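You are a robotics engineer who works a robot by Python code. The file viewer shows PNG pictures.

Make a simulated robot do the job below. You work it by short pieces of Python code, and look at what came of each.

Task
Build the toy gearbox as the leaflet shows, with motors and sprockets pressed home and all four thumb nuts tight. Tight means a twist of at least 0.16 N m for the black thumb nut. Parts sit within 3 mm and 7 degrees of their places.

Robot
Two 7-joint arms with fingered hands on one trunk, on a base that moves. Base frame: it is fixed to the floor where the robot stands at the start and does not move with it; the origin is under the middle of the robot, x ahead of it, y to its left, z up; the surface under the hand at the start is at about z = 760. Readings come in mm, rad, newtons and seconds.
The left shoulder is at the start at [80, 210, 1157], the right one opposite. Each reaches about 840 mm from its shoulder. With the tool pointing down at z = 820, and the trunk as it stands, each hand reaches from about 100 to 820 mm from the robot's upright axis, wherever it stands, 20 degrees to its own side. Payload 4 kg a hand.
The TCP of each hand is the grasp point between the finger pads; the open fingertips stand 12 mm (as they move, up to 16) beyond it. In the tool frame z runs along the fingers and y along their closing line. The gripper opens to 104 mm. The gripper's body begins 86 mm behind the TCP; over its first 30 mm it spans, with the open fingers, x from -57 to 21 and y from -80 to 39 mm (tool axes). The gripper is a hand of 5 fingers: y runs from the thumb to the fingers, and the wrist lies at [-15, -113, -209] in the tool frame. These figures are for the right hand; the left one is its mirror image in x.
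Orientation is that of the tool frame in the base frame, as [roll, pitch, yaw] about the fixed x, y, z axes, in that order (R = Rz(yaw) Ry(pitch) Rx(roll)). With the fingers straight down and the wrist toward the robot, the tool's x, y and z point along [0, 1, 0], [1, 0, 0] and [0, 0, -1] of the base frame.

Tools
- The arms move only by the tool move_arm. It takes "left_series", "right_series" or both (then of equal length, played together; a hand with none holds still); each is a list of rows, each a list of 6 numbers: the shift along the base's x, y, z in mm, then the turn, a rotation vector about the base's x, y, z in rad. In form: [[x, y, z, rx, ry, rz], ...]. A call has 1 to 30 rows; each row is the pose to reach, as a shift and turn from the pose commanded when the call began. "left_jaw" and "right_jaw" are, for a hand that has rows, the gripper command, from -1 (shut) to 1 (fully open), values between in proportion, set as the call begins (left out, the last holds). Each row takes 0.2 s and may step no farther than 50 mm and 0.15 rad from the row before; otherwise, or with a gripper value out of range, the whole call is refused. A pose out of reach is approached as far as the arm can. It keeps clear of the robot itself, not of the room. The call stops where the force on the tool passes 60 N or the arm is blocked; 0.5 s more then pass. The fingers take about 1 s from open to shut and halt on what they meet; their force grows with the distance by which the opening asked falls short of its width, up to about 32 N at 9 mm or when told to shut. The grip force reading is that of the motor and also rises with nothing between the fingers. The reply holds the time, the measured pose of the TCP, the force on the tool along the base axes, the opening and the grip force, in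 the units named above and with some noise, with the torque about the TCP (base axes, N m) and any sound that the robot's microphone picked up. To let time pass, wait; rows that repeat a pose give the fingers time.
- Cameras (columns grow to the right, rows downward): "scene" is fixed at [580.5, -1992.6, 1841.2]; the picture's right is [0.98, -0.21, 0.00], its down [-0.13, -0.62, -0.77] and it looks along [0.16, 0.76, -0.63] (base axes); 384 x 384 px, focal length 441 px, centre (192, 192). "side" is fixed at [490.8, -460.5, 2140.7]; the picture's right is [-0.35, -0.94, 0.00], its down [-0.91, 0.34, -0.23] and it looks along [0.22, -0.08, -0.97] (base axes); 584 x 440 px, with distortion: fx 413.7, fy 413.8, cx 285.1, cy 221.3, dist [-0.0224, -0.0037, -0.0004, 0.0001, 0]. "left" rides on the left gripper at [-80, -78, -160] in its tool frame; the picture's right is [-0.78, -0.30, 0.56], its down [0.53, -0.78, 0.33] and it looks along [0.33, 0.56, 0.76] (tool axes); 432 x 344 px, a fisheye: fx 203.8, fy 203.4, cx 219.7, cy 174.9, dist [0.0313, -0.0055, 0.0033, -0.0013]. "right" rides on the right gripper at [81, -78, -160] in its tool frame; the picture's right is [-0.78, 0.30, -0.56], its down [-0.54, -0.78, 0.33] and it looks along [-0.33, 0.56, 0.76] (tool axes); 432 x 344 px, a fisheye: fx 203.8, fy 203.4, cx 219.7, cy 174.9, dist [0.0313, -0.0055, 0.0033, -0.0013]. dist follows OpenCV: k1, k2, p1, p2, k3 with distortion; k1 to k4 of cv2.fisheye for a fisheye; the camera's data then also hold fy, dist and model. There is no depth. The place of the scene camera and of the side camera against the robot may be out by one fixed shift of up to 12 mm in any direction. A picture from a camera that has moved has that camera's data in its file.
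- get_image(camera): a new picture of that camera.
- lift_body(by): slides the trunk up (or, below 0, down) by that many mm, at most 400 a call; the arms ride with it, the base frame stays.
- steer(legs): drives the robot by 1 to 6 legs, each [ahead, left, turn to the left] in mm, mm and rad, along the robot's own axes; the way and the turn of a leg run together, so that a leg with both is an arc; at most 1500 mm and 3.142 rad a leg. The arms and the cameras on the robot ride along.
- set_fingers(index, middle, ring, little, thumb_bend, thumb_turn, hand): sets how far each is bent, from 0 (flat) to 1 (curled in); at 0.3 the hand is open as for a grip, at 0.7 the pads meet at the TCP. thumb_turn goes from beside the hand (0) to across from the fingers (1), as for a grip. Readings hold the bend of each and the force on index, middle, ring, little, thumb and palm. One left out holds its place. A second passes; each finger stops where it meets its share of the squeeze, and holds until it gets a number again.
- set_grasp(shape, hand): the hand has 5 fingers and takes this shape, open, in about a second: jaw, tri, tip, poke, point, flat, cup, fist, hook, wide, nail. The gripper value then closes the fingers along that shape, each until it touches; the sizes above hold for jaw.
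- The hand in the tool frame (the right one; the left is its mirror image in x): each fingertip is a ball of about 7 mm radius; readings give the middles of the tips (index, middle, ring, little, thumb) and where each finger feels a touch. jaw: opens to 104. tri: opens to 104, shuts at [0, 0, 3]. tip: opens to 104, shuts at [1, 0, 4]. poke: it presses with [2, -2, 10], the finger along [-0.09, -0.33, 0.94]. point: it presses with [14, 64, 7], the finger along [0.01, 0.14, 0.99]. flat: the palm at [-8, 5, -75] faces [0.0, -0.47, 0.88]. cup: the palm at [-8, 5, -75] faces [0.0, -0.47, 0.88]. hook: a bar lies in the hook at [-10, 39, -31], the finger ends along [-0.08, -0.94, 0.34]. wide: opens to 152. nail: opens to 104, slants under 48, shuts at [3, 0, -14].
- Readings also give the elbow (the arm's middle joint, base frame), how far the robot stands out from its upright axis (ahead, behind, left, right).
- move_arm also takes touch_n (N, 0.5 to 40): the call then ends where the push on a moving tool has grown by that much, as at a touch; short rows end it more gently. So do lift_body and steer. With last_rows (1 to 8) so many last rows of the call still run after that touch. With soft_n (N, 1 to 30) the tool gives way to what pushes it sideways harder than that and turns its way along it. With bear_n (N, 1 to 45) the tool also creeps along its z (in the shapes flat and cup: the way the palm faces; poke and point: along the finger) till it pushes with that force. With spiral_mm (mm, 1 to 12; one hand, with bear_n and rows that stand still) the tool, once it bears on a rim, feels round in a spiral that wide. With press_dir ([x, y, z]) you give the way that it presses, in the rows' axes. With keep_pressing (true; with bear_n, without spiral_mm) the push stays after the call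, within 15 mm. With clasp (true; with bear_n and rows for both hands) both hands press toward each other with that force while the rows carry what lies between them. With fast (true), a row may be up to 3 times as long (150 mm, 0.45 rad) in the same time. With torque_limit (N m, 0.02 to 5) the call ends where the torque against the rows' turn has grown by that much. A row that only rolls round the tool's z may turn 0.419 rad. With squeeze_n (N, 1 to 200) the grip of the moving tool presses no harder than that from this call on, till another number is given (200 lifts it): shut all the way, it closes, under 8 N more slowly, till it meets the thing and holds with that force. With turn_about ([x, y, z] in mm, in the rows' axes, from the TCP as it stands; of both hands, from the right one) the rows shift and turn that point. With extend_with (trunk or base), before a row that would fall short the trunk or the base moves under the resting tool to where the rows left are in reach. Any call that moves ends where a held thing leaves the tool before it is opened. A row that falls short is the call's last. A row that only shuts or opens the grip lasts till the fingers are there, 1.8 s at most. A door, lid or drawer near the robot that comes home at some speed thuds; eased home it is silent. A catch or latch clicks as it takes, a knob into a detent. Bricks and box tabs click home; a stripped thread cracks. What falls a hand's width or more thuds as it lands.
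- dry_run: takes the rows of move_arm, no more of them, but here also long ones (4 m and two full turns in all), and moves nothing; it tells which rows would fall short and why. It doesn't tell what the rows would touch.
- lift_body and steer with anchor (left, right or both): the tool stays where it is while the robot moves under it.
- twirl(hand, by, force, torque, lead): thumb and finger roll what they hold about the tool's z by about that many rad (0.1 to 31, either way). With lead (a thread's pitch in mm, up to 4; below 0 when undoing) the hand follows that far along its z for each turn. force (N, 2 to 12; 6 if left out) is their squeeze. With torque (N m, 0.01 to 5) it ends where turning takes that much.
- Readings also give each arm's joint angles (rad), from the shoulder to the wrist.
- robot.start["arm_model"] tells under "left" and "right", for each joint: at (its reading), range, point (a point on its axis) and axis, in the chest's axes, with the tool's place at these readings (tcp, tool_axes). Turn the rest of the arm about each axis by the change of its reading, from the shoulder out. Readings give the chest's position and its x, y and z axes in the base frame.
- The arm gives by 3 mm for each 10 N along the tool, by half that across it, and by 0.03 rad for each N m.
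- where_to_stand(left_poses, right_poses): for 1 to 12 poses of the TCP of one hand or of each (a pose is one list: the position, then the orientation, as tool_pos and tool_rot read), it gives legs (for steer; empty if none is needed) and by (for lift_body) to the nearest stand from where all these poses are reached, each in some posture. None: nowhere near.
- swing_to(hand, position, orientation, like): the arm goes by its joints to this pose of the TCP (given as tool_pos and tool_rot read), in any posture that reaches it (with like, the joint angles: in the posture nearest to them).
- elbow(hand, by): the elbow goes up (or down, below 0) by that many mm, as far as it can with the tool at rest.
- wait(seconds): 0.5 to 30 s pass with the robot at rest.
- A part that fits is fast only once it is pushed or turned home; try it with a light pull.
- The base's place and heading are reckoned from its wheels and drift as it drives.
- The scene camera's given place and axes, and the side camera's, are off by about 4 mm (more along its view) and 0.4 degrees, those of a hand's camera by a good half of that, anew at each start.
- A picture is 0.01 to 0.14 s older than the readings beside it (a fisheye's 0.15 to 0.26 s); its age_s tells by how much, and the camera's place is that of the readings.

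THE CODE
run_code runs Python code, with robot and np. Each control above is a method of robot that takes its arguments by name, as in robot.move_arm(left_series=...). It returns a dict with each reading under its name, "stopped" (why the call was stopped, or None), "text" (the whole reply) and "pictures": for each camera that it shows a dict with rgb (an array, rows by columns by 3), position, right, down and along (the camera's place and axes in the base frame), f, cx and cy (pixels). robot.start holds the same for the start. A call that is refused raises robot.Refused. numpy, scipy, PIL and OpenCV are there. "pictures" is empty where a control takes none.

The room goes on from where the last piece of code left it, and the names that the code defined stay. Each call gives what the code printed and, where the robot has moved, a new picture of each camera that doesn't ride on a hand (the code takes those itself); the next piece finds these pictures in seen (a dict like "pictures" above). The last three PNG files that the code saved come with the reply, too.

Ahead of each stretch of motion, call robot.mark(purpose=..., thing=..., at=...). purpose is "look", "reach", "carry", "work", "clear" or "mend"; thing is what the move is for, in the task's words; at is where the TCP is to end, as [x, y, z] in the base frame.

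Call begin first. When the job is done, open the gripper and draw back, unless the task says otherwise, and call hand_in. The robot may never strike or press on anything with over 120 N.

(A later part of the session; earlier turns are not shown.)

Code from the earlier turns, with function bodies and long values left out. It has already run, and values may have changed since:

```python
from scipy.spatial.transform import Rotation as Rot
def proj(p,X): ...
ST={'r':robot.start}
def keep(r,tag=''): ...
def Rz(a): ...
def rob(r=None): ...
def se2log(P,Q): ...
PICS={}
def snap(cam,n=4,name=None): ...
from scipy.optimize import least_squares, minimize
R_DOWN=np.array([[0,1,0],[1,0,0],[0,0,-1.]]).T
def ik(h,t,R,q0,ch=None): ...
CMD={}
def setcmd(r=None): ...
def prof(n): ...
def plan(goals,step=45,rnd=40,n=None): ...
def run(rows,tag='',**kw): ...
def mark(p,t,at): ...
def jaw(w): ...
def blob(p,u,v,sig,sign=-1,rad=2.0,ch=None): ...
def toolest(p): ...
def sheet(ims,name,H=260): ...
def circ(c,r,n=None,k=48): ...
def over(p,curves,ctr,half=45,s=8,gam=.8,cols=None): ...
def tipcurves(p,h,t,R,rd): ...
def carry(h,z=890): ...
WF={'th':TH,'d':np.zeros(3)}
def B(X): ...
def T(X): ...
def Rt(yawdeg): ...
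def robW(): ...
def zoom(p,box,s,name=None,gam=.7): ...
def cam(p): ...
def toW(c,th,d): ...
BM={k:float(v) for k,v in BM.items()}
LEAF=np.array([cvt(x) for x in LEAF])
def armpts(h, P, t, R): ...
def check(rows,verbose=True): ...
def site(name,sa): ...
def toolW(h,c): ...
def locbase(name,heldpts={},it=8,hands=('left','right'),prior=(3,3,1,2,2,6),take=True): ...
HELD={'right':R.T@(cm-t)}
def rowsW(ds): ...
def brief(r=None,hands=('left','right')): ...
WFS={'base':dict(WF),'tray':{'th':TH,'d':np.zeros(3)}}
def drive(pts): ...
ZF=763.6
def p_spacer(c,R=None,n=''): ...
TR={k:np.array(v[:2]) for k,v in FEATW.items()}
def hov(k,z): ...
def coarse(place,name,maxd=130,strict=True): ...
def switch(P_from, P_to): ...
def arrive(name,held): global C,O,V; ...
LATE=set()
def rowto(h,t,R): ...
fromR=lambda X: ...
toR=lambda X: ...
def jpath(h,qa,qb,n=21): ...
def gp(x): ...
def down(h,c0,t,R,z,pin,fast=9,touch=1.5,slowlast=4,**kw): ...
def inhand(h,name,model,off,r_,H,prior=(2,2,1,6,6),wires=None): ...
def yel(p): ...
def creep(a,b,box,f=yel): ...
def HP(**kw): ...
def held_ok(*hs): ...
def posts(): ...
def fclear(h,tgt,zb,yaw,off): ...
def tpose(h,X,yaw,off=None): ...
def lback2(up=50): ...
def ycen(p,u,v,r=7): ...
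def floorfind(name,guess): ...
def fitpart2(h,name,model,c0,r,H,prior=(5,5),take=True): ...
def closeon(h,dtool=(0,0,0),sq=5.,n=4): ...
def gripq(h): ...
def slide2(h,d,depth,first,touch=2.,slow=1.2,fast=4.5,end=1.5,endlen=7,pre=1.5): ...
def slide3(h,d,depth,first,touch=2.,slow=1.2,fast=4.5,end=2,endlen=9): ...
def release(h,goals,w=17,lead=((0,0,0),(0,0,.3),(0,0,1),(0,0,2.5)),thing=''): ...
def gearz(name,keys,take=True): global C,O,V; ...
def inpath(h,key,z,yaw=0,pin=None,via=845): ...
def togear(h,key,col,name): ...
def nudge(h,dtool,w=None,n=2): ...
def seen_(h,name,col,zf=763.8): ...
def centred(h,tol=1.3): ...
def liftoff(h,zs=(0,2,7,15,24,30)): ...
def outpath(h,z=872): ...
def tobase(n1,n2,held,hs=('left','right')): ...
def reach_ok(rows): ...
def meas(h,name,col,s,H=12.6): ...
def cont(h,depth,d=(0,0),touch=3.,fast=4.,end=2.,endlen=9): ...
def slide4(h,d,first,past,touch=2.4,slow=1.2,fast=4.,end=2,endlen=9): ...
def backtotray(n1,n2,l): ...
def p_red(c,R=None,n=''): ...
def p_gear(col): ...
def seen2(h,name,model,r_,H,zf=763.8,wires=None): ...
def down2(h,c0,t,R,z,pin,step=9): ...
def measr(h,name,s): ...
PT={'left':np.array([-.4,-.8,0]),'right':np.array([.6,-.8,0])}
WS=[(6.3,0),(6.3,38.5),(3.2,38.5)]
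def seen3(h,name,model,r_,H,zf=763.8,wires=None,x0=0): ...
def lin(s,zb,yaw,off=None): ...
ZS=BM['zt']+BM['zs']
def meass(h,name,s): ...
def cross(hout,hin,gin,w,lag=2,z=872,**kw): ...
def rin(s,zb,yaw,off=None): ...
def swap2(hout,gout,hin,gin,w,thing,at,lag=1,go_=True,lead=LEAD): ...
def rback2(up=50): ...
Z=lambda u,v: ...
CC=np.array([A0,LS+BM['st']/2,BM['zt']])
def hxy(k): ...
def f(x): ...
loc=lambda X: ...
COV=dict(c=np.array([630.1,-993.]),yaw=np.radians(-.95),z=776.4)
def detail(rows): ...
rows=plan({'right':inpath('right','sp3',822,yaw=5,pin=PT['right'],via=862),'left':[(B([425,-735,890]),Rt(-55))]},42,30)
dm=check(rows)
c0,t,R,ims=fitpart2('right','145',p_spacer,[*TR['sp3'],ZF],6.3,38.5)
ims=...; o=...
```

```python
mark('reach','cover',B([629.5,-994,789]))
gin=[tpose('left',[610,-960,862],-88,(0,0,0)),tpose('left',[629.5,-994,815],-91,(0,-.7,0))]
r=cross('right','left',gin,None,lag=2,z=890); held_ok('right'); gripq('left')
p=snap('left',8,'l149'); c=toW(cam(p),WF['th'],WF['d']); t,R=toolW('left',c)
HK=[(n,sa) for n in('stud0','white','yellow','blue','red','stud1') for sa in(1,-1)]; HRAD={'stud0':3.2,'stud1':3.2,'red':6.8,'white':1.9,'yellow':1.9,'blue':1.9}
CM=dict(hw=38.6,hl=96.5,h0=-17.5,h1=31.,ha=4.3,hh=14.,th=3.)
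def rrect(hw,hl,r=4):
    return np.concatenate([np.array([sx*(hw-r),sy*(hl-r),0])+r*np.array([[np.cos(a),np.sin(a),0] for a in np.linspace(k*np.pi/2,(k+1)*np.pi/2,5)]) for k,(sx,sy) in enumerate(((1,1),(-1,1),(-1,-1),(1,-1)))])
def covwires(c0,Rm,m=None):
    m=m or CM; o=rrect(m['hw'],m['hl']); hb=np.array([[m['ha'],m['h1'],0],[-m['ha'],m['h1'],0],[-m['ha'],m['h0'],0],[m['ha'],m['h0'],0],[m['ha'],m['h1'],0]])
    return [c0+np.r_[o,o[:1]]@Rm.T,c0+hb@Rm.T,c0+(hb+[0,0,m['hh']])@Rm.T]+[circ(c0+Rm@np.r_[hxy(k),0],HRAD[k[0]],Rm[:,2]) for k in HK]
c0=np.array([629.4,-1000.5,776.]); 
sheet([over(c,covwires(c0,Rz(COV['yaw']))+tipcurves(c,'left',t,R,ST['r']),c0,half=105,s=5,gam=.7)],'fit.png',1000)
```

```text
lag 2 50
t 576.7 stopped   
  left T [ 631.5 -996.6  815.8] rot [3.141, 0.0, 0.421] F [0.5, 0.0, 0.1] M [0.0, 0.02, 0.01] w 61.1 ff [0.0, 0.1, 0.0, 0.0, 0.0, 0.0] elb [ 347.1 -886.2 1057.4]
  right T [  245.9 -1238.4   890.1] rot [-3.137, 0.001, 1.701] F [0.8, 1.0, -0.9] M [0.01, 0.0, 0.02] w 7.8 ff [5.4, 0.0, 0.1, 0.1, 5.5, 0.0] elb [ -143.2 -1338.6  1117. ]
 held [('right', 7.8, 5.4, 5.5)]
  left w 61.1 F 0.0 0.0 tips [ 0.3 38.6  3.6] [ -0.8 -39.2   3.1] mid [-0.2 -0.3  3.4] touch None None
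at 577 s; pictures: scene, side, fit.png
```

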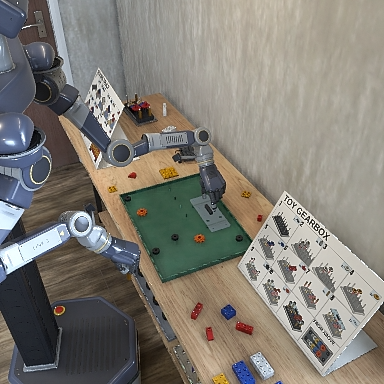

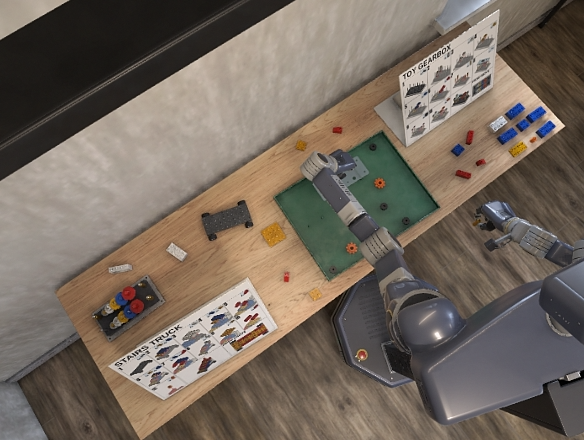

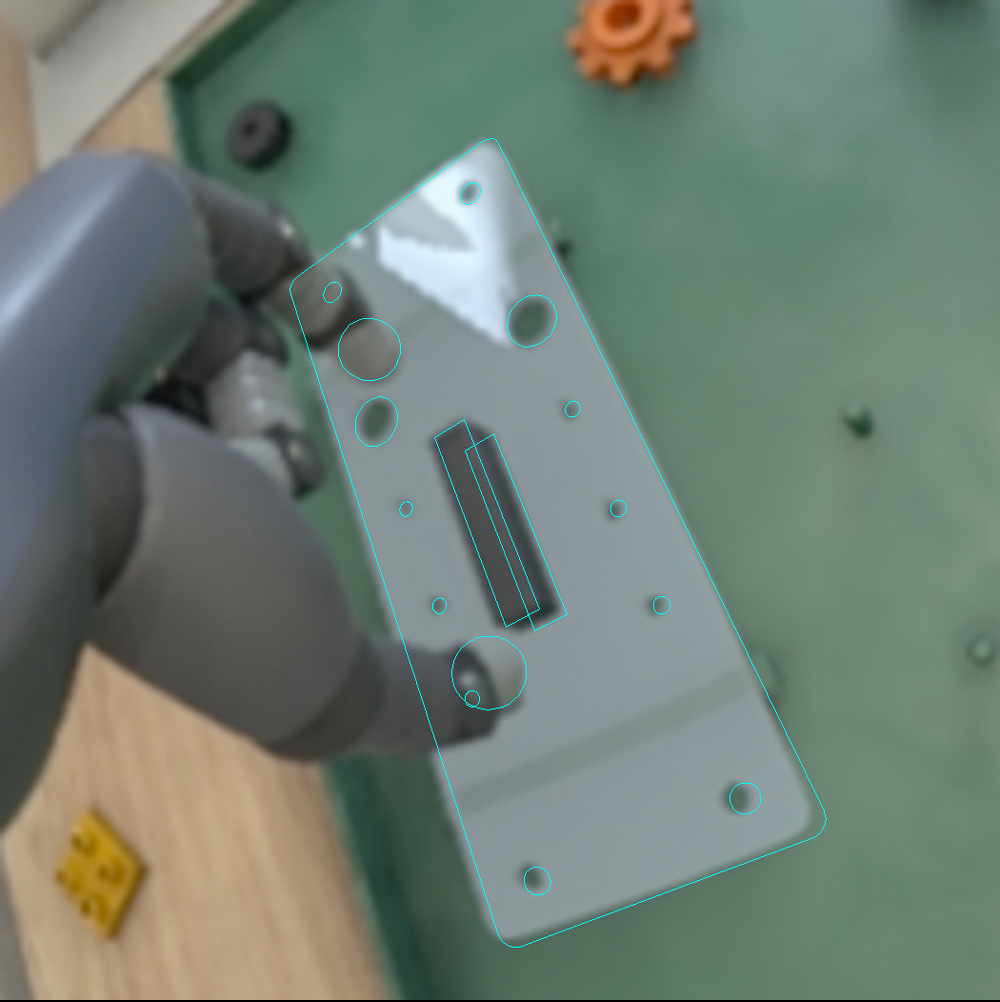

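```python
def holepts(p,c,c0,Rm,keys,sign=-1,ch=None):
    out={}
    for k in keys:
        X=c0+Rm@np.r_[hxy(k),0]; u,v=proj(c,X)[0]; sc=204/np.linalg.norm(X-c['position']); b=blob(p,u,v,max(.9,HRAD[k[0]]*sc*.62),sign=sign,rad=2.5,ch=ch); out[k]=b
    return out
keys=[k for k in HK if k not in(('stud1',1),('white',1))]
hp=holepts(p,c,c0,Rz(COV['yaw']),keys,ch=None)
f=lambda x:np.concatenate([proj(c,x[:3]+Rz(x[3])@np.r_[hxy(k),0])[0]-hp[k][:2] for k in keys])
s_=least_squares(f,[*c0,COV['yaw']],loss='soft_l1',f_scale=.3); x=s_.x; print(x,np.degrees(x[3]),np.round(s_.fun,2).tolist())
c0=x[:3]; Rm=Rz(x[3]); print('in tool',R.T@(c0-t),'tool',t,'yaw',np.degrees(Rot.from_matrix(R@R_DOWN.T).as_rotvec()))
sheet([over(c,covwires(c0,Rm),c0+Rm@[0,6,7],half=32,s=14,gam=.6),zoom(p,(int(proj(c,c0+Rm@[0,6,7])[0][0])-32,int(proj(c,c0+Rm@[0,6,7])[0][1])-32,int(proj(c,c0+Rm@[0,6,7])[0][0])+32,int(proj(c,c0+Rm@[0,6,7])[0][1])+32),14,gam=.55)],'fit.png',780)
```

```text
[  630.7 -1001.7   774.7    -0. ] -1.5101086411956903 [-0.12, 0.08, 0.06, -0.09, 0.14, -0.0, -0.19, -0.26, 0.09, -0.28, -0.33, 0.15, 0.12, -0.2, -0.53, 0.06, 0.09, 0.64, 0.54, 0.24]
in tool [-0.8  5.9 40. ] tool [ 631.5 -995.8  814.7] yaw [ -0.    0.  -90.9]
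at 577 s; pictures: fit.png
```

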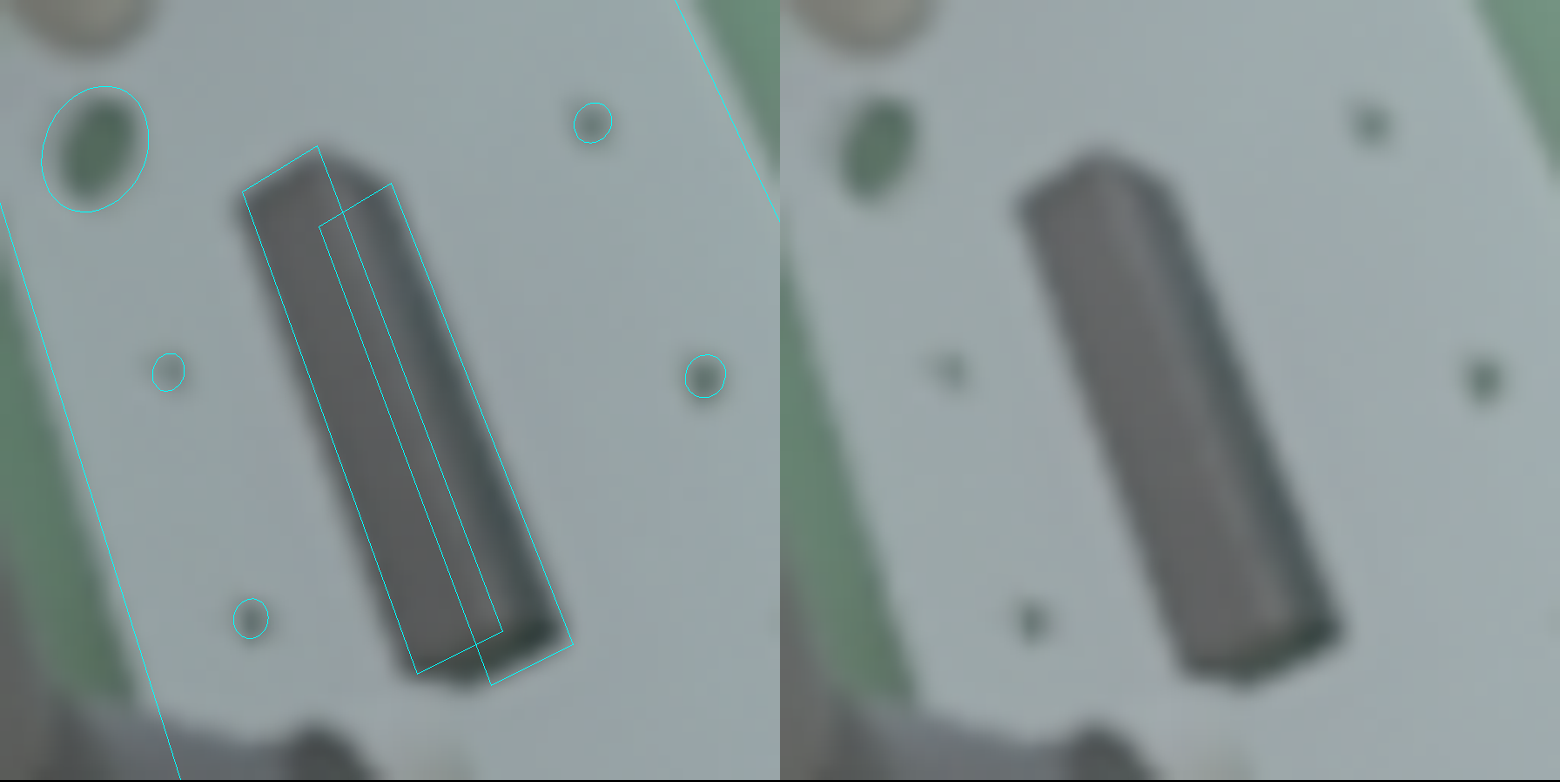

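```python
hc=c0+Rm@[0,6.7,0]; d=np.array([hc[0],hc[1],789.6])-(t+R@np.array([0,-.5,0])); print(d)
u=prof(6); dy=np.radians(-.5)
rows=np.array([np.r_[Rz(WF['th'])@[d[0]*min(1,2*k),d[1]*min(1,2*k),d[2]*k],0,0,dy*min(1,2*k)] for k in u])
r=run({'left':rows},touch_n=2.5); brief(hands=('left',)); gripq('left')
p=snap('left',8,'l150'); c=toW(cam(p),WF['th'],WF['d']); t,R=toolW('left',c)
def covfit1(p,c,c0,yaw,keys):
    hp=holepts(p,c,c0,Rz(yaw),keys); f=lambda x:np.concatenate([proj(c,x[:3]+Rz(x[3])@np.r_[hxy(k),0])[0]-hp[k][:2] for k in keys])
    s_=least_squares(f,[*c0,yaw],loss='soft_l1',f_scale=.3); return s_.x,s_.fun
keys=[k for k in HK if k[1]==-1]+[('stud0',1),('stud1',1)]
x,e=covfit1(p,c,c0,x[3],keys); print(x,np.degrees(x[3]),np.round(e,1).tolist()); c0=x[:3]; Rm=Rz(x[3]); print('handle in tool',R.T@(c0+Rm@[0,6.7,11]-t),'yaw',np.degrees(Rot.from_matrix(R@R_DOWN.T).as_rotvec()))
sheet([over(c,covwires(c0,Rm)+tipcurves(c,'left',t,R,ST['r']),c0,half=115,s=4,gam=.7)],'fit.png',900)
```

```text
[ -0.7   0.3 -25.1]
t 578.4 stopped   
  left T [ 631.6 -995.3  790.4] rot [3.141, 0.0, 0.411] F [0.7, -0.4, 0.5] M [-0.02, 0.01, 0.02] w 61.1 ff [0.1, 0.0, 0.0, 0.1, 0.0, 0.0] elb [ 352.  -881.7 1055.5]
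  left w 61.1 F 0.1 0.0 tips [ 0.3 38.6  3.6] [ -0.8 -39.2   3.1] mid [-0.2 -0.3  3.4] touch None None
[  630.2 -1001.5   773.9    -0. ] -1.80015581090662 [-0.1, 0.1, 0.1, 0.0, 0.2, -0.4, 0.3, -0.6, -0.3, 0.2, 0.6, 0.1, -0.3, -0.1, -1.4, 0.6]
handle in tool [-1.4  0.1  5.2] yaw [  0.    0.  -91.5]
at 578 s; pictures: scene, side, fit.png
```

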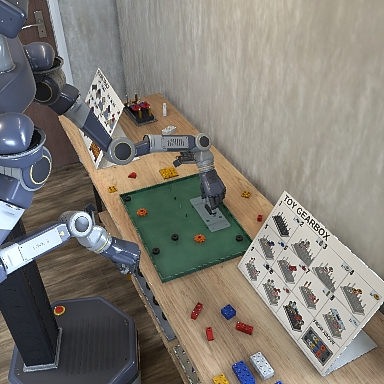

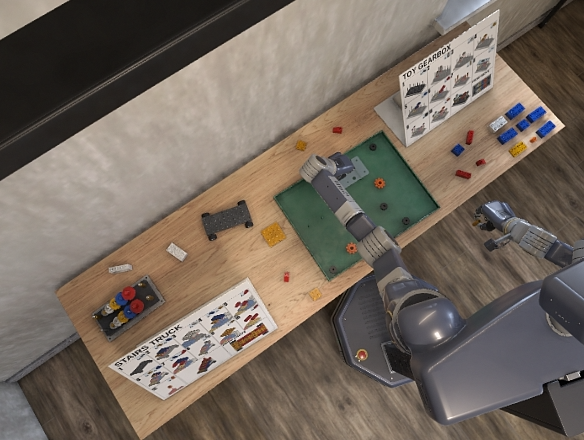

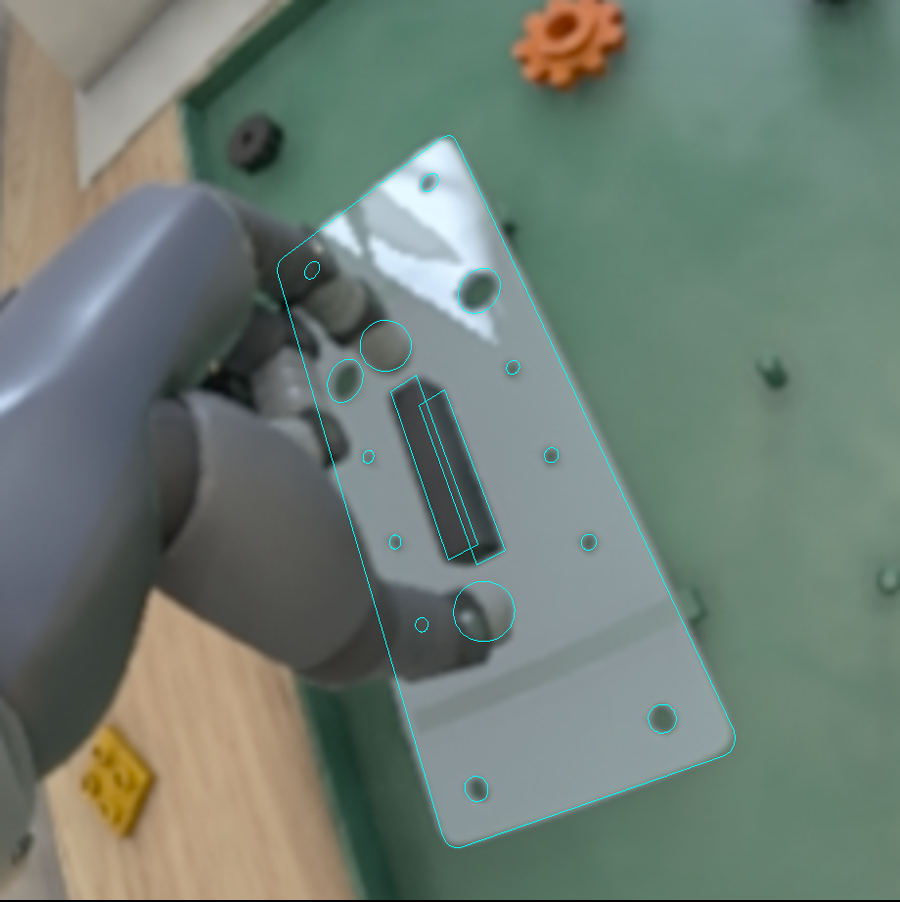

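```python
d=CMD['left'][1]@np.array([-1.1,0,1.7]); r=run({'left':[np.r_[d,0,0,0]]*2}); brief(hands=('left',)); gripq('left')
r=closeon('left',sq=12,n=3); gripq('left'); centred('left')
p=snap('left',8,'l151'); c=toW(cam(p),WF['th'],WF['d']); t,R=toolW('left',c)
keys=[k for k in HK if k[1]==-1]+[('stud0',1)]
x,e=covfit1(p,c,c0,x[3],keys); print(x,np.degrees(x[3]),np.round(e,1).tolist()); c0=x[:3]; Rm=Rz(x[3]); print('handle in tool',R.T@(c0+Rm@[0,6.7,11]-t),'yaw',np.degrees(Rot.from_matrix(R@R_DOWN.T).as_rotvec()))
sheet([over(c,covwires(c0,Rm)+tipcurves(c,'left',t,R,ST['r']),c0+Rm@[0,6,7],half=45,s=9,gam=.6)],'fit.png',800)
```

```text
t 578.9 stopped   
  left T [ 629.5 -994.4  788.4] rot [3.141, 0.0, 0.411] F [0.5, 0.1, -0.2] M [0.03, -0.01, 0.0] w 61.1 ff [0.1, 0.0, 0.0, 0.0, 0.0, 0.1] elb [ 351.8 -879.6 1052.4]
  left w 61.1 F 0.1 0.0 tips [ 0.3 38.6  3.6] [ -0.8 -39.2   3.1] mid [-0.2 -0.3  3.4] touch None None
t 580.8 stopped   
  left T [ 629.6 -994.8  788.4] rot [3.141, 0.0, 0.411] F [0.6, -0.5, 0.6] M [0.0, 0.0, 0.04] w 44.2 ff [12.4, 0.1, 0.0, 0.0, 11.4, 0.0] elb [ 351.8 -879.6 1052.4]
  left w 44.2 F 12.4 11.4 tips [ 0.  27.7  4.7] [ -0.3 -31.1   2.9] mid [-0.1 -1.7  3.8] touch [-0.7, 25.0, 5.5] [-0.3, -26.1, 3.7]
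  touch offset -0.35
[ 629.5 -999.9  775.5   -0. ] -1.7071885329789072 [0.1, 0.0, 0.1, -0.1, -0.2, -0.4, -0.1, -0.3, 0.0, 0.3, 0.5, 0.4, -0.2, 0.2]
handle in tool [ 0.1 -1.1  1.9] yaw [ -0.   -0.  -91.5]
at 581 s; pictures: scene, side, fit.png
```

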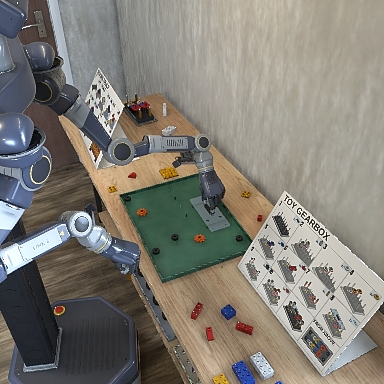

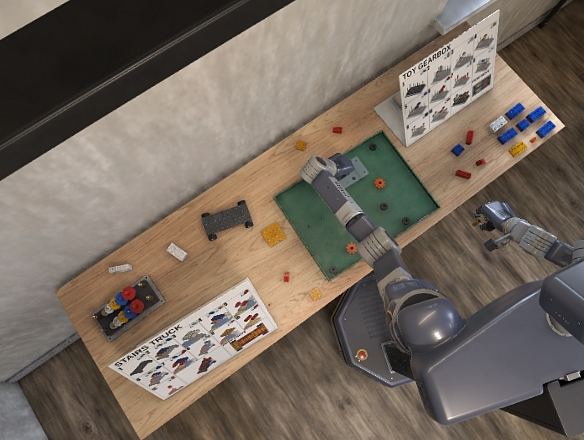

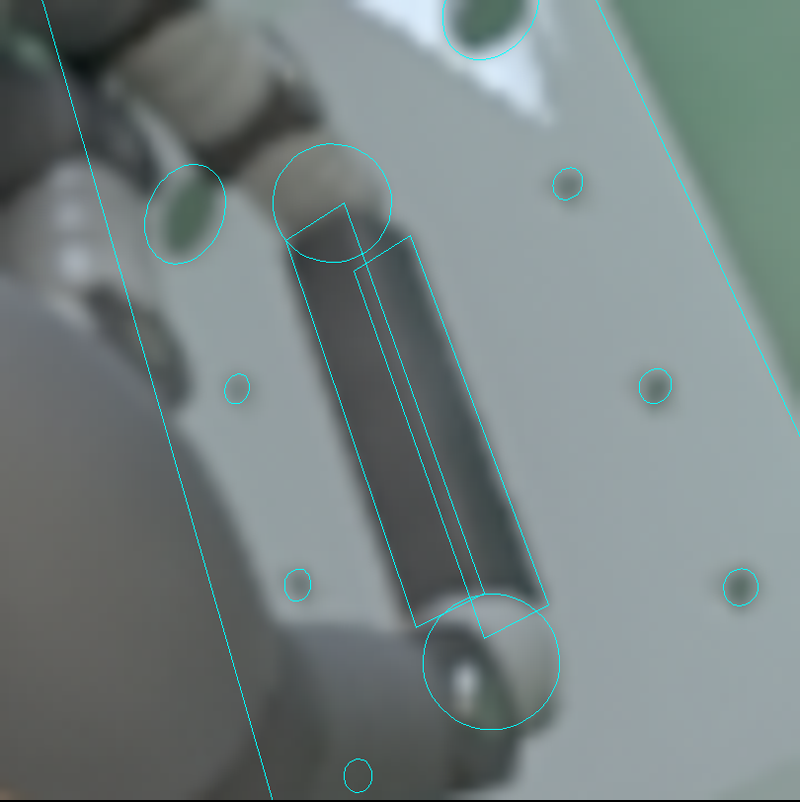

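```python
mark('carry','cover',B([680,-169,842]))
r=run({'left':rowsW([[0,0,z] for z in(2,7,15,26,38,46)])}); brief(hands=('left',)); gripq('left'); held_ok('left','right')
def covinhand(name,cT,RT,keys,show=True):
    p=PICS['l'+name]; c=cam(p); t,R=toolest(p); c0=t+R@cT; Rm=R@RT; hp=holepts(p,c,c0,Rm,keys)
    def g(x): return c0+x[:3],Rot.from_rotvec(x[3:]/100).as_matrix()@Rm
    f=lambda x:np.r_[np.concatenate([proj(c,g(x)[0]+g(x)[1]@np.r_[hxy(k),0])[0]-hp[k][:2] for k in keys]),x*[.1,.1,.2,.05,.05,.05]]
    s_=least_squares(f,np.zeros(6),loss='soft_l1',f_scale=.3); c1,R1=g(s_.x); print(' cover change',s_.x[:3],'deg',np.degrees(s_.x[3:]/100),'res',np.abs(s_.fun[:-6]).max().round(2))
    if show: sheet([over(c,covwires(c1,R1),c1,half=115,s=4,gam=.7)],'fit.png',900)
    return R.T@(c1-t),R.T@R1
cT=R.T@(np.r_[c0[:2],774.7]-t); RT=R.T@Rm; print(cT)
snap('left',8,'l152'); cT2,RT2=covinhand('152',cT,RT,keys)
```

```text
t 582.4 stopped   
  left T [ 629.8 -994.7  835.1] rot [3.141, 0.0, 0.41] F [-0.1, 0.6, -0.7] M [-0.05, 0.01, 0.0] w 44.0 ff [11.6, 0.0, 0.1, 0.1, 11.5, 0.1] elb [ 346.  -888.2 1056.5]
  left w 44.0 F 11.6 11.5 tips [ 0.  27.7  4.7] [ -0.3 -31.1   2.9] mid [-0.1 -1.7  3.8] touch [0.1, 23.7, 4.2] [0.1, -26.6, 2.8]
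 held [('left', 44.0, 11.6, 11.5), ('right', 7.6, 5.6, 5.6)]
[ 0.1  5.6 13.8]
 cover change [ 0.2 -0.   0.4] deg [-0.7 -0.8 -0.5] res 0.71
at 582 s; pictures: scene, side, fit.png
```

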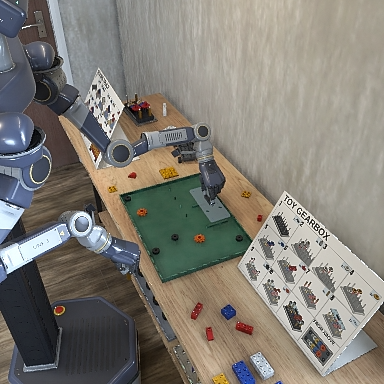

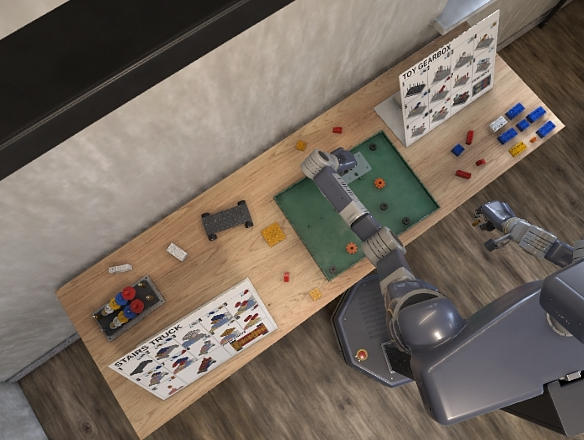

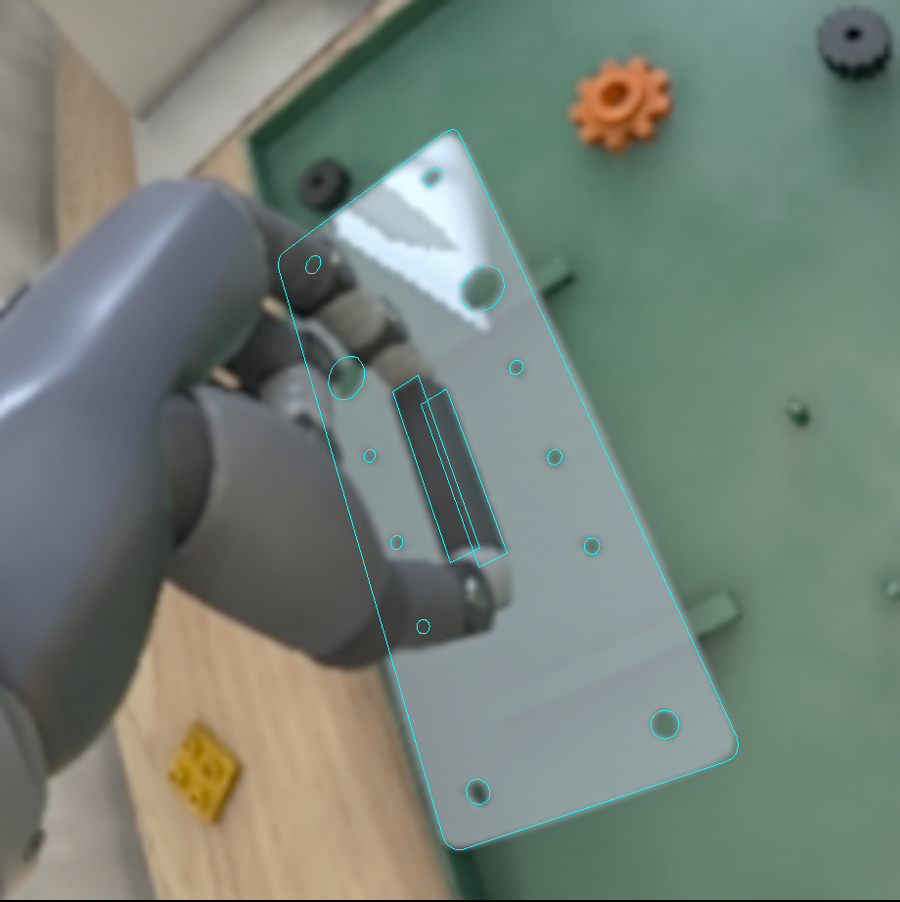

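```python
cT,RT=cT2,RT2; q=rob(); cc=(fromR([270,200,900]),Rz(q[2]-np.radians(17))@R_DOWN)
rows=plan({'left':[(B([612,-985,885]),Rt(-88)),cc]},40,30); check(rows); assert reach_ok(rows)
r=run(rows); held_ok('left','right'); brief(); print(r['stands out'])
WFS['tray']=dict(WF); mark('carry','brass spacer',B([655,-92,880]))
drive([(-25,-850,0),(-15,20,0)]); held_ok('left','right'); gripq('left')
switch((474.7,317.6,-72.6),(521,312,-73.7)); coarse('base','153',strict=False)
cT2,RT2=covinhand('153',cT,RT,keys)
```

```text
left leaf/wall/table [229.3 191.5 172.1] ik 0.0 elbow [  -1.5 -658.8 1083.9]
arm-arm 187
 held [('left', 43.8, 11.7, 11.7), ('right', 8.4, 5.4, 5.4)]
t 585.3 stopped   
  left T [ 359.2 -853.5  900.8] rot [-3.141, -0.004, 1.395] F [0.1, 0.4, -0.6] M [0.0, 0.01, 0.01] w 43.8 ff [11.7, 0.1, 0.0, 0.1, 11.7, 0.0] elb [  13.2 -633.4 1092.8]
  right T [  245.  -1238.8   892.5] rot [-3.137, 0.002, 1.701] F [-0.8, 0.1, 0.1] M [-0.02, 0.0, -0.03] w 8.4 ff [5.4, 0.1, 0.1, 0.0, 5.4, 0.0] elb [ -142.5 -1337.   1119.7]
[322.0, 270.0, 358.0, 492.0]
t 590.8 None  odo [-12.8  19.5] 0.3 w 43.8 8.5
 held [('left', 43.8, 11.6, 11.7), ('right', 8.5, 5.4, 5.3)]
  left w 43.8 F 11.6 11.7 tips [ 0.  27.7  4.7] [ -0.3 -31.1   2.9] mid [-0.1 -1.7  3.8] touch [0.3, 24.2, 4.1] [-0.4, -25.9, 2.5]
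 coarse 28 of 89 scale 1.0024 shift [7.1 5.1] dth 1.79
 robot at [22.6 32.5] -2.6
 cover change [ 0.  -0.  -0.8] deg [-0.8 -0.1  0.4] res 0.43
at 591 s; pictures: scene, side, fit.png
```

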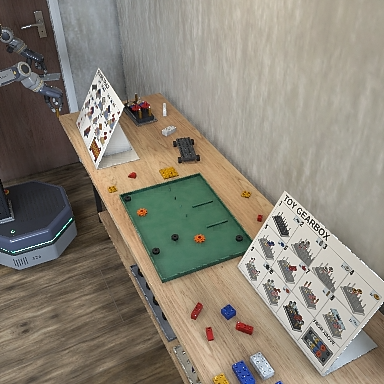

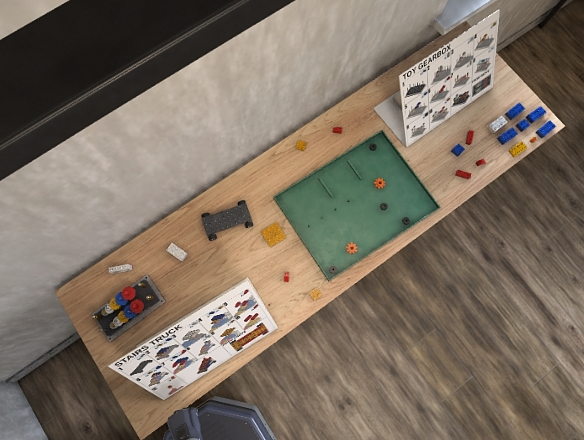

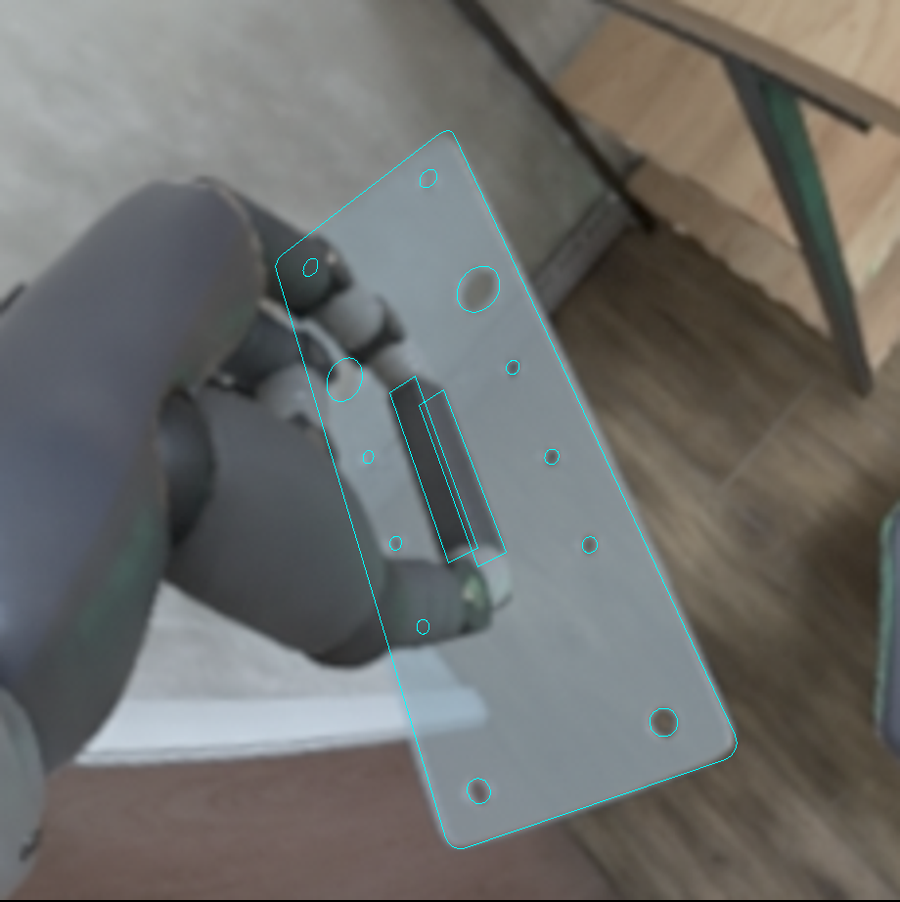

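```python
q=rob()
def arcpts(P,Q,n=21):
    v=np.array(se2log(P,Q)); out=[]
    for u in np.linspace(0,1,n):
        th=v[2]*u; A=np.eye(2) if abs(th)<1e-6 else np.array([[np.sin(th),-(1-np.cos(th))],[1-np.cos(th),np.sin(th)]])/th
        out.append(np.r_[P[:2]+Rz(P[2])[:2,:2]@A@v[:2]*u,P[2]+th])
    return np.array(out)
def sweep(pts):
    P=robW(); r=ST['r']; parts={'lelb':toR(r['left_elbow']),'relb':toR(r['right_elbow']),'rhand':toR(r['right_tool_pos']),'lhand':toR(r['left_tool_pos']),'centre':np.zeros(3)}; A=[]
    for a,l,dg in pts: Q=np.array([a,l,np.radians(dg)]); A+=list(arcpts(P,Q)); P=Q
    for k,X in parts.items():
        W=np.array([np.r_[p[:2],0]+Rz(p[2])@X for p in A]); print(k,'max l',W[W[:,1].argmax()],'max a',round(W[:,0].max()),'leaf',round(np.linalg.norm(W[:,None]-LEAF[None],axis=2).min()),'leg',round(np.linalg.norm(W[:,:2]-[422,-15],axis=1).min()))
sweep([(497,305,-73)]); print(); sweep([(200,205,-25),(497,300,-73)])
```

```text
lelb max l [ 435.   578.5 1090. ] max a 748 leaf 685 leg 591
relb max l [  80.7  240.8 1117. ] max a 81 leaf 535 leg 427
rhand max l [384.6 -18.6 891.6] max a 385 leaf 117 leg 38
lhand max l [450.8 248.9 900.2] max a 767 leaf 354 leg 261
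centre max l [438.8 306.8   0. ] max a 497 leaf 855 leg 319

lelb max l [ 452.9  581.2 1090. ] max a 748 leaf 680 leg 589
relb max l [  80.7  235.8 1117. ] max a 81 leaf 528 leg 424
rhand max l [384.6 -23.6 891.6] max a 385 leaf 79 leg 38
lhand max l [528.7 272.6 900.2] max a 767 leaf 351 leg 264
centre max l [448.9 302.2   0. ] max a 497 leaf 847 leg 309
at 591 s; pictures: none, as the robot has not moved
```

```python
r=keep(robot.elbow(hand='left',by=-22)); setcmd(); print(r['stopped'],toR(r['left_elbow']),r['stands out']); held_ok('left','right')
sweep([(497,300,-73)])
assert toR(r['left_elbow'])[1]<255
drive([(497,300,-73)]); held_ok('left','right'); gripq('left'); gripq('right')
COVP=np.r_[rrect(41,99)+[0,0,-3],rrect(41,99)+[0,0,3]]
def HC(): return {'left':cT+COVP@RT.T}
arrive('154',{**HP(right=(6.3,39)),**HC()})
```

```text
None [-136.3  217.9 1071.3] [323.0, 270.0, 293.0, 493.0]
 held [('left', 43.8, 11.8, 11.7), ('right', 9.6, 5.3, 5.4)]
lelb max l [ 454.7  528.1 1071.3] max a 666 leaf 638 leg 541
relb max l [  80.7  235.8 1117. ] max a 81 leaf 535 leg 424
rhand max l [382.  -25.  891.5] max a 382 leaf 113 leg 41
lhand max l [450.4 245.3 900.9] max a 765 leaf 349 leg 258
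centre max l [439.  302.2   0. ] max a 497 leaf 854 leg 315
t 595.5 None  odo [506.2 301.9] -75.5 w 43.8 9.7
 held [('left', 43.8, 11.7, 11.6), ('right', 9.7, 5.3, 5.2)]
  left w 43.8 F 11.7 11.6 tips [ 0.  27.7  4.7] [ -0.3 -31.1   2.9] mid [-0.1 -1.7  3.8] touch [-0.4, 24.0, 3.9] [-0.3, -25.8, 3.5]
  right w 9.7 F 5.3 5.2 tips [ 1.7 11.2  3.8] [  1.2 -12.1   2.5] mid [ 1.4 -0.5  3.1] touch [0.8, 5.9, 4.9] [1.2, -6.6, 2.2]
 coarse 528 of 1029 scale 1.004 shift [-8.1 -5.2] dth -1.15
 robot at [506.6 305. ] -74.3
 loc left [-1.3 -0.4  0.6 -0.6  2.  -6.2] rms 6.0 sd [0.1, 0.33, 0.3]
 loc right [-1.  -0.8 -0.3 -2.5 -1.4 -8.1] rms 8.0 sd [0.11, 0.11, 0.12]
[-0.6  0.3]
 robot [508.8 305.6] -74.7
at 596 s; pictures: scene, side
```

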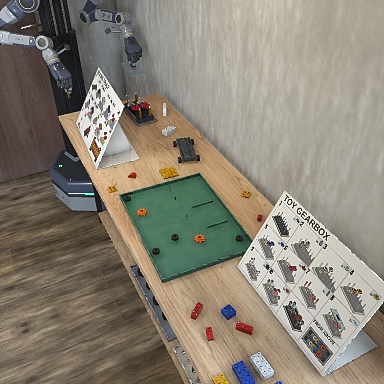

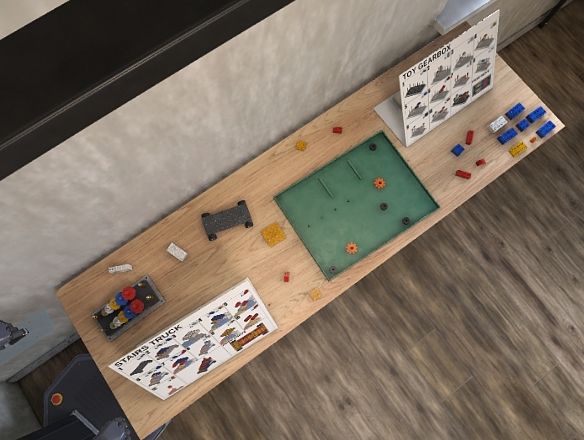

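```python
s=site('stud0',-1); YR=-68; print(fclear('right',s,BM['zt'],YR,HELD['right']))
rows=plan({'right':[(B((560,-25,906)),Rt(-70)),tpose('right',[s[0]-6,s[1]+10,ZS+24],YR),tpose('right',[s[0],s[1],ZS+6],YR)]},42,30); dm=check(rows); assert reach_ok(rows) and dm>15
mark('carry','brass spacer',tpose('right',[s[0],s[1],BM['zt']],YR)[0]); r=run(rows); brief(); held_ok('left','right')
_locbase=locbase
EXTRAHELD={}
def locbase(name,heldpts={},**kw): return _locbase(name,{**EXTRAHELD,**heldpts},**kw)
EXTRAHELD.update(HC())
cm,Rm,d=meass('right','155',s)
```

```text
(np.float64(19.9), [6.0, 22.0, -22.0], [655.0, -137.0, 834.0])
right leaf/wall/table [ 33.5 153.8 169.3] ik 0.0 elbow [371.6 175.7 988.2]
arm-arm 55
t 598.7 stopped   
  left T [770.  101.4 899.7] rot [-3.14, -0.002, 0.445] F [0.1, 0.3, -1.5] M [0.02, 0.01, 0.01] w 43.8 ff [11.6, 0.1, 0.1, 0.1, 11.7, 0.0] elb [ 680.6  496.  1073.1]
  right T [656.8 -94.1 881.5] rot [-3.139, 0.001, 0.857] F [0.0, 0.0, 0.6] M [0.01, -0.01, 0.01] w 9.7 ff [5.3, 0.1, 0.0, 0.0, 5.4, 0.0] elb [371.9 173.5 989. ]
 held [('left', 43.8, 11.6, 11.7), ('right', 9.7, 5.3, 5.4)]
 loc left [-1.7 -0.2  1.4 -0.5 -0.4 -0.4] rms 5.5 sd [0.12, 0.37, 0.35]
 loc right [-1.3 -0.9 -1.5 -2.7  2.8 -1.6] rms 6.2 sd [0.04, 0.08, 0.12]
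 off target [ 0.3 -1.3  5.6] axis tilt deg [ 1.1 -1.9] in tool [ 0.2 -1.5 34.8] rms [5.5 7.8] sd [0.21, 0.44, 0.62]
at 599 s; pictures: scene, side, fit.png
```

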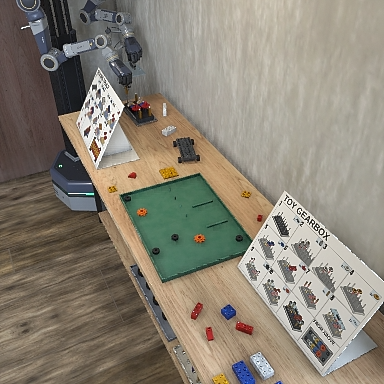

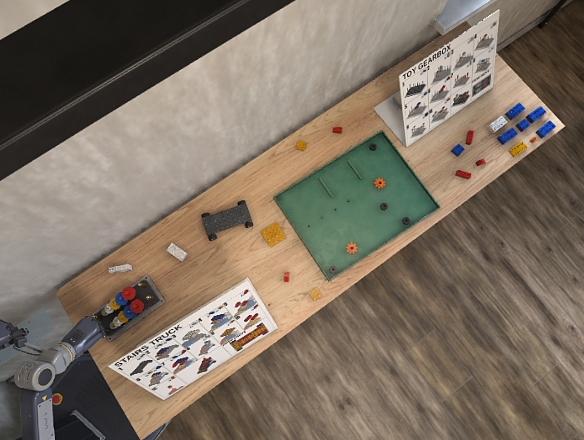

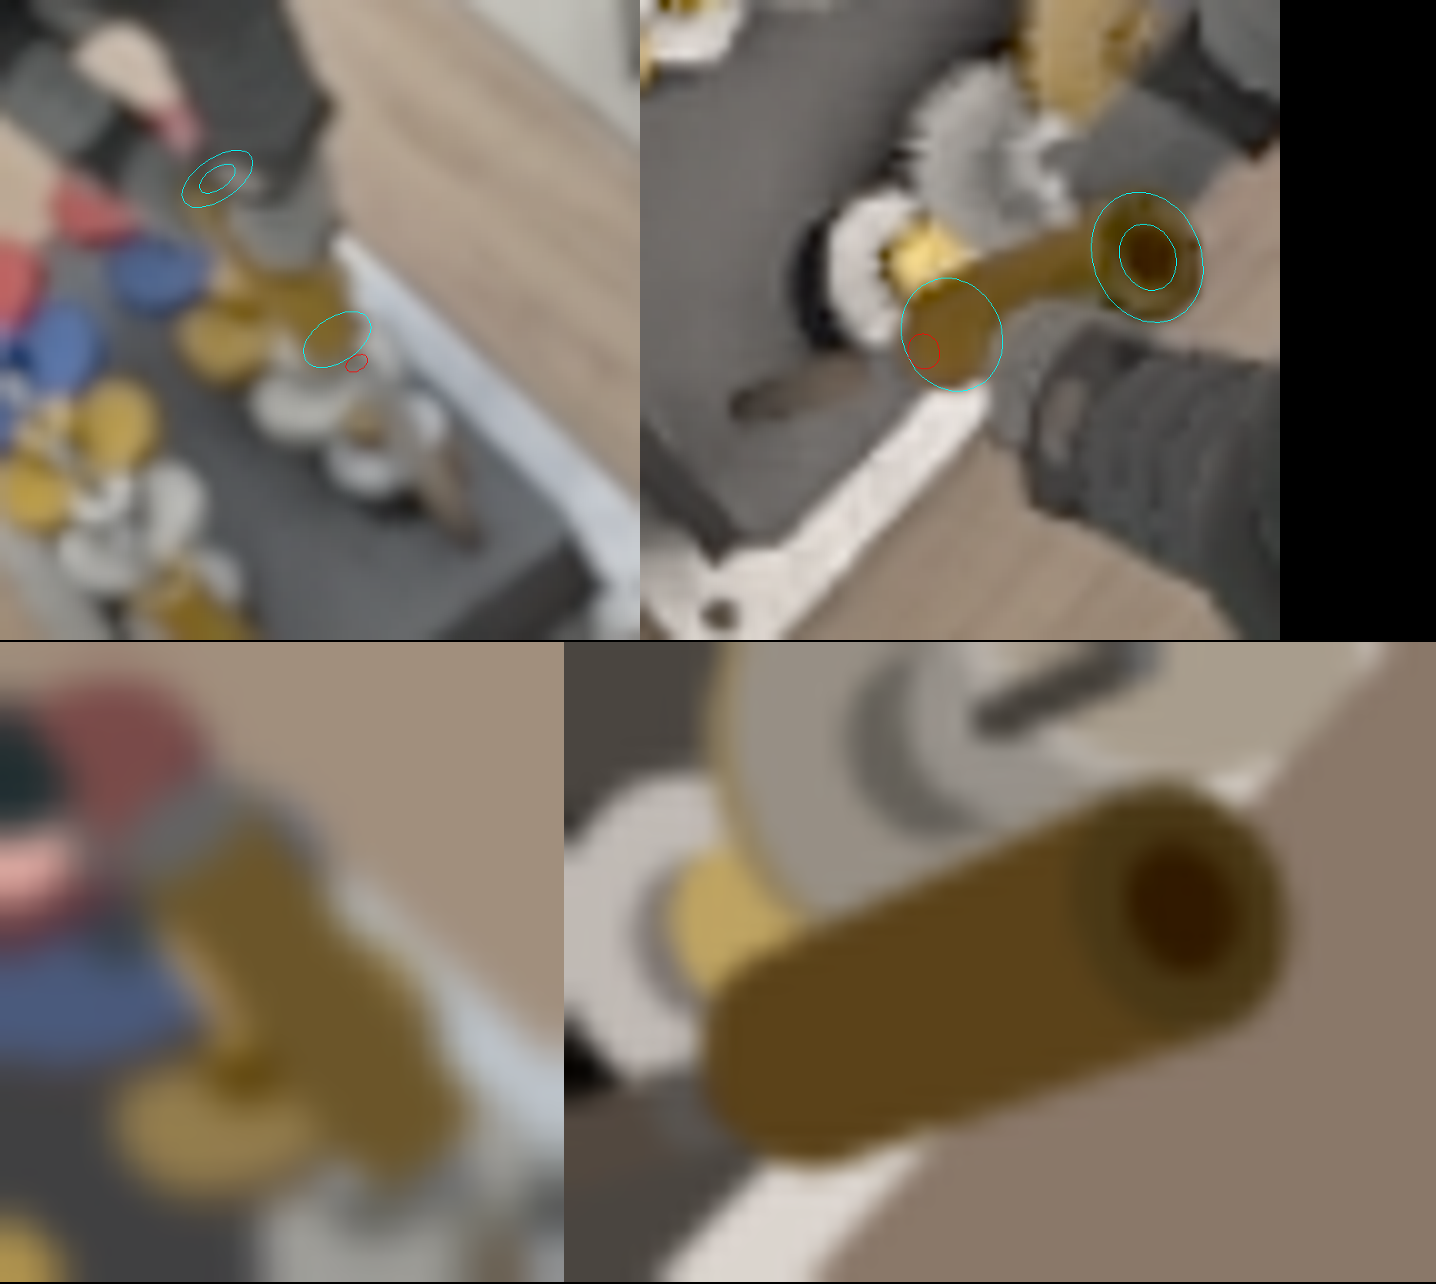

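```python
w=slide4('right',d[:2],5.6,51.,touch=3.,slow=1.5,fast=5,end=2,endlen=4)
```

```text
t 602.4 stopped   
  right T [655.3 -93.1 824. ] rot [-3.139, 0.001, 0.857] F [0.8, 0.9, 0.6] M [0.02, -0.02, 0.01] w 9.7 ff [5.5, 0.1, 0.0, 0.1, 5.5, 0.0] elb [350.1 176.3 983.8]
  went 57.5 past tip 51.9 of 51.0
  right w 9.7 F 5.5 5.5 tips [1.3 9.4 5.2] [  0.9 -12.8   3.5] mid [ 1.1 -1.7  4.3] touch [1.1, 6.0, 3.8] [1.3, -7.1, 3.0]
at 602 s; pictures: scene, side
```

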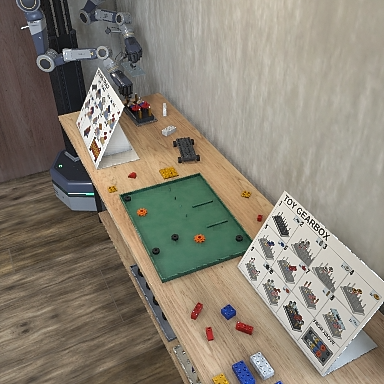

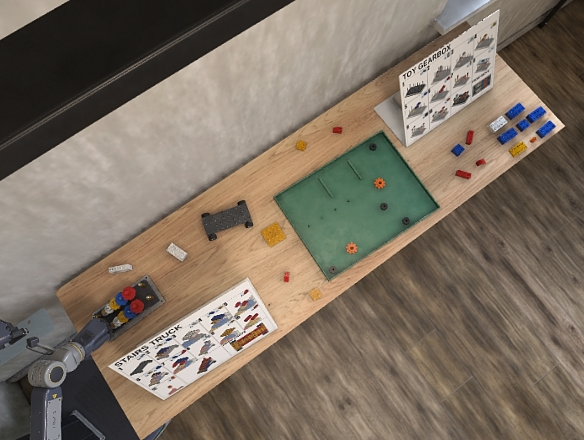

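```python
LATE.add(('sp',0,-1))
yawT=np.degrees(Rot.from_matrix(RT.T@np.linalg.inv(R_DOWN)).as_rotvec()); print('tool rot for a square cover',yawT,cT)
def covpose(z,dl=0,da=0):
    R=Rt(yawT[2]); return B(CC*[1,1,0]+[da,dl,z])-R@cT,R
t_=T(CMD['right'][0]); gout=[(B([t_[0],t_[1],872]),Rt(YR)),(B([t_[0]-40,t_[1]+35,892]),Rt(YR+3)),(B([415,-15,890]),Rt(-52))]
ZH=BM['zt']+54.5+2+8
gin=[covpose(886,150,45),covpose(876,22,3),covpose(ZH)]
rows=swap2('right',gout,'left',gin,23,'cover',None,lag=7,go_=False)
for i in range(0,len(rows['left']),2): print(i,T(CMD['left'][0]+rows['left'][i,:3]),T(CMD['right'][0]+rows['right'][i,:3]))
```

```text
tool rot for a square cover [  0.4   1.2 -89.3] [ 0.3  5.7 13.4]
lag 7 17
left leaf/wall/table [ 52.1  46.  169.7] ik 0.0 elbow [735.9 228.8 990.1]
right leaf/wall/table [ 20.6 154.1 169.8] ik 0.0 elbow [ 102.3  257.5 1100.7]
arm-arm 42
0 [768.7 100.6 901.1] [655.  -91.1 824. ]
2 [768.7 100.6 901.1] [655.  -91.1 825. ]
4 [768.7 100.6 901.1] [655.  -91.1 836.9]
6 [768.7 100.6 901.1] [630.6 -70.  884.1]
8 [754.9  62.9 900.6] [557.6 -44.3 891.4]
10 [728.4  -9.7 899.4] [478.4 -28.  890.6]
12 [704.  -82.8 894.5] [422.9 -16.6 890.1]
14 [ 683.2 -149.1  884. ] [415. -15. 890.]
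16 [ 679.6 -169.8  866.6] [415. -15. 890.]
at 602 s; pictures: scene, side
```

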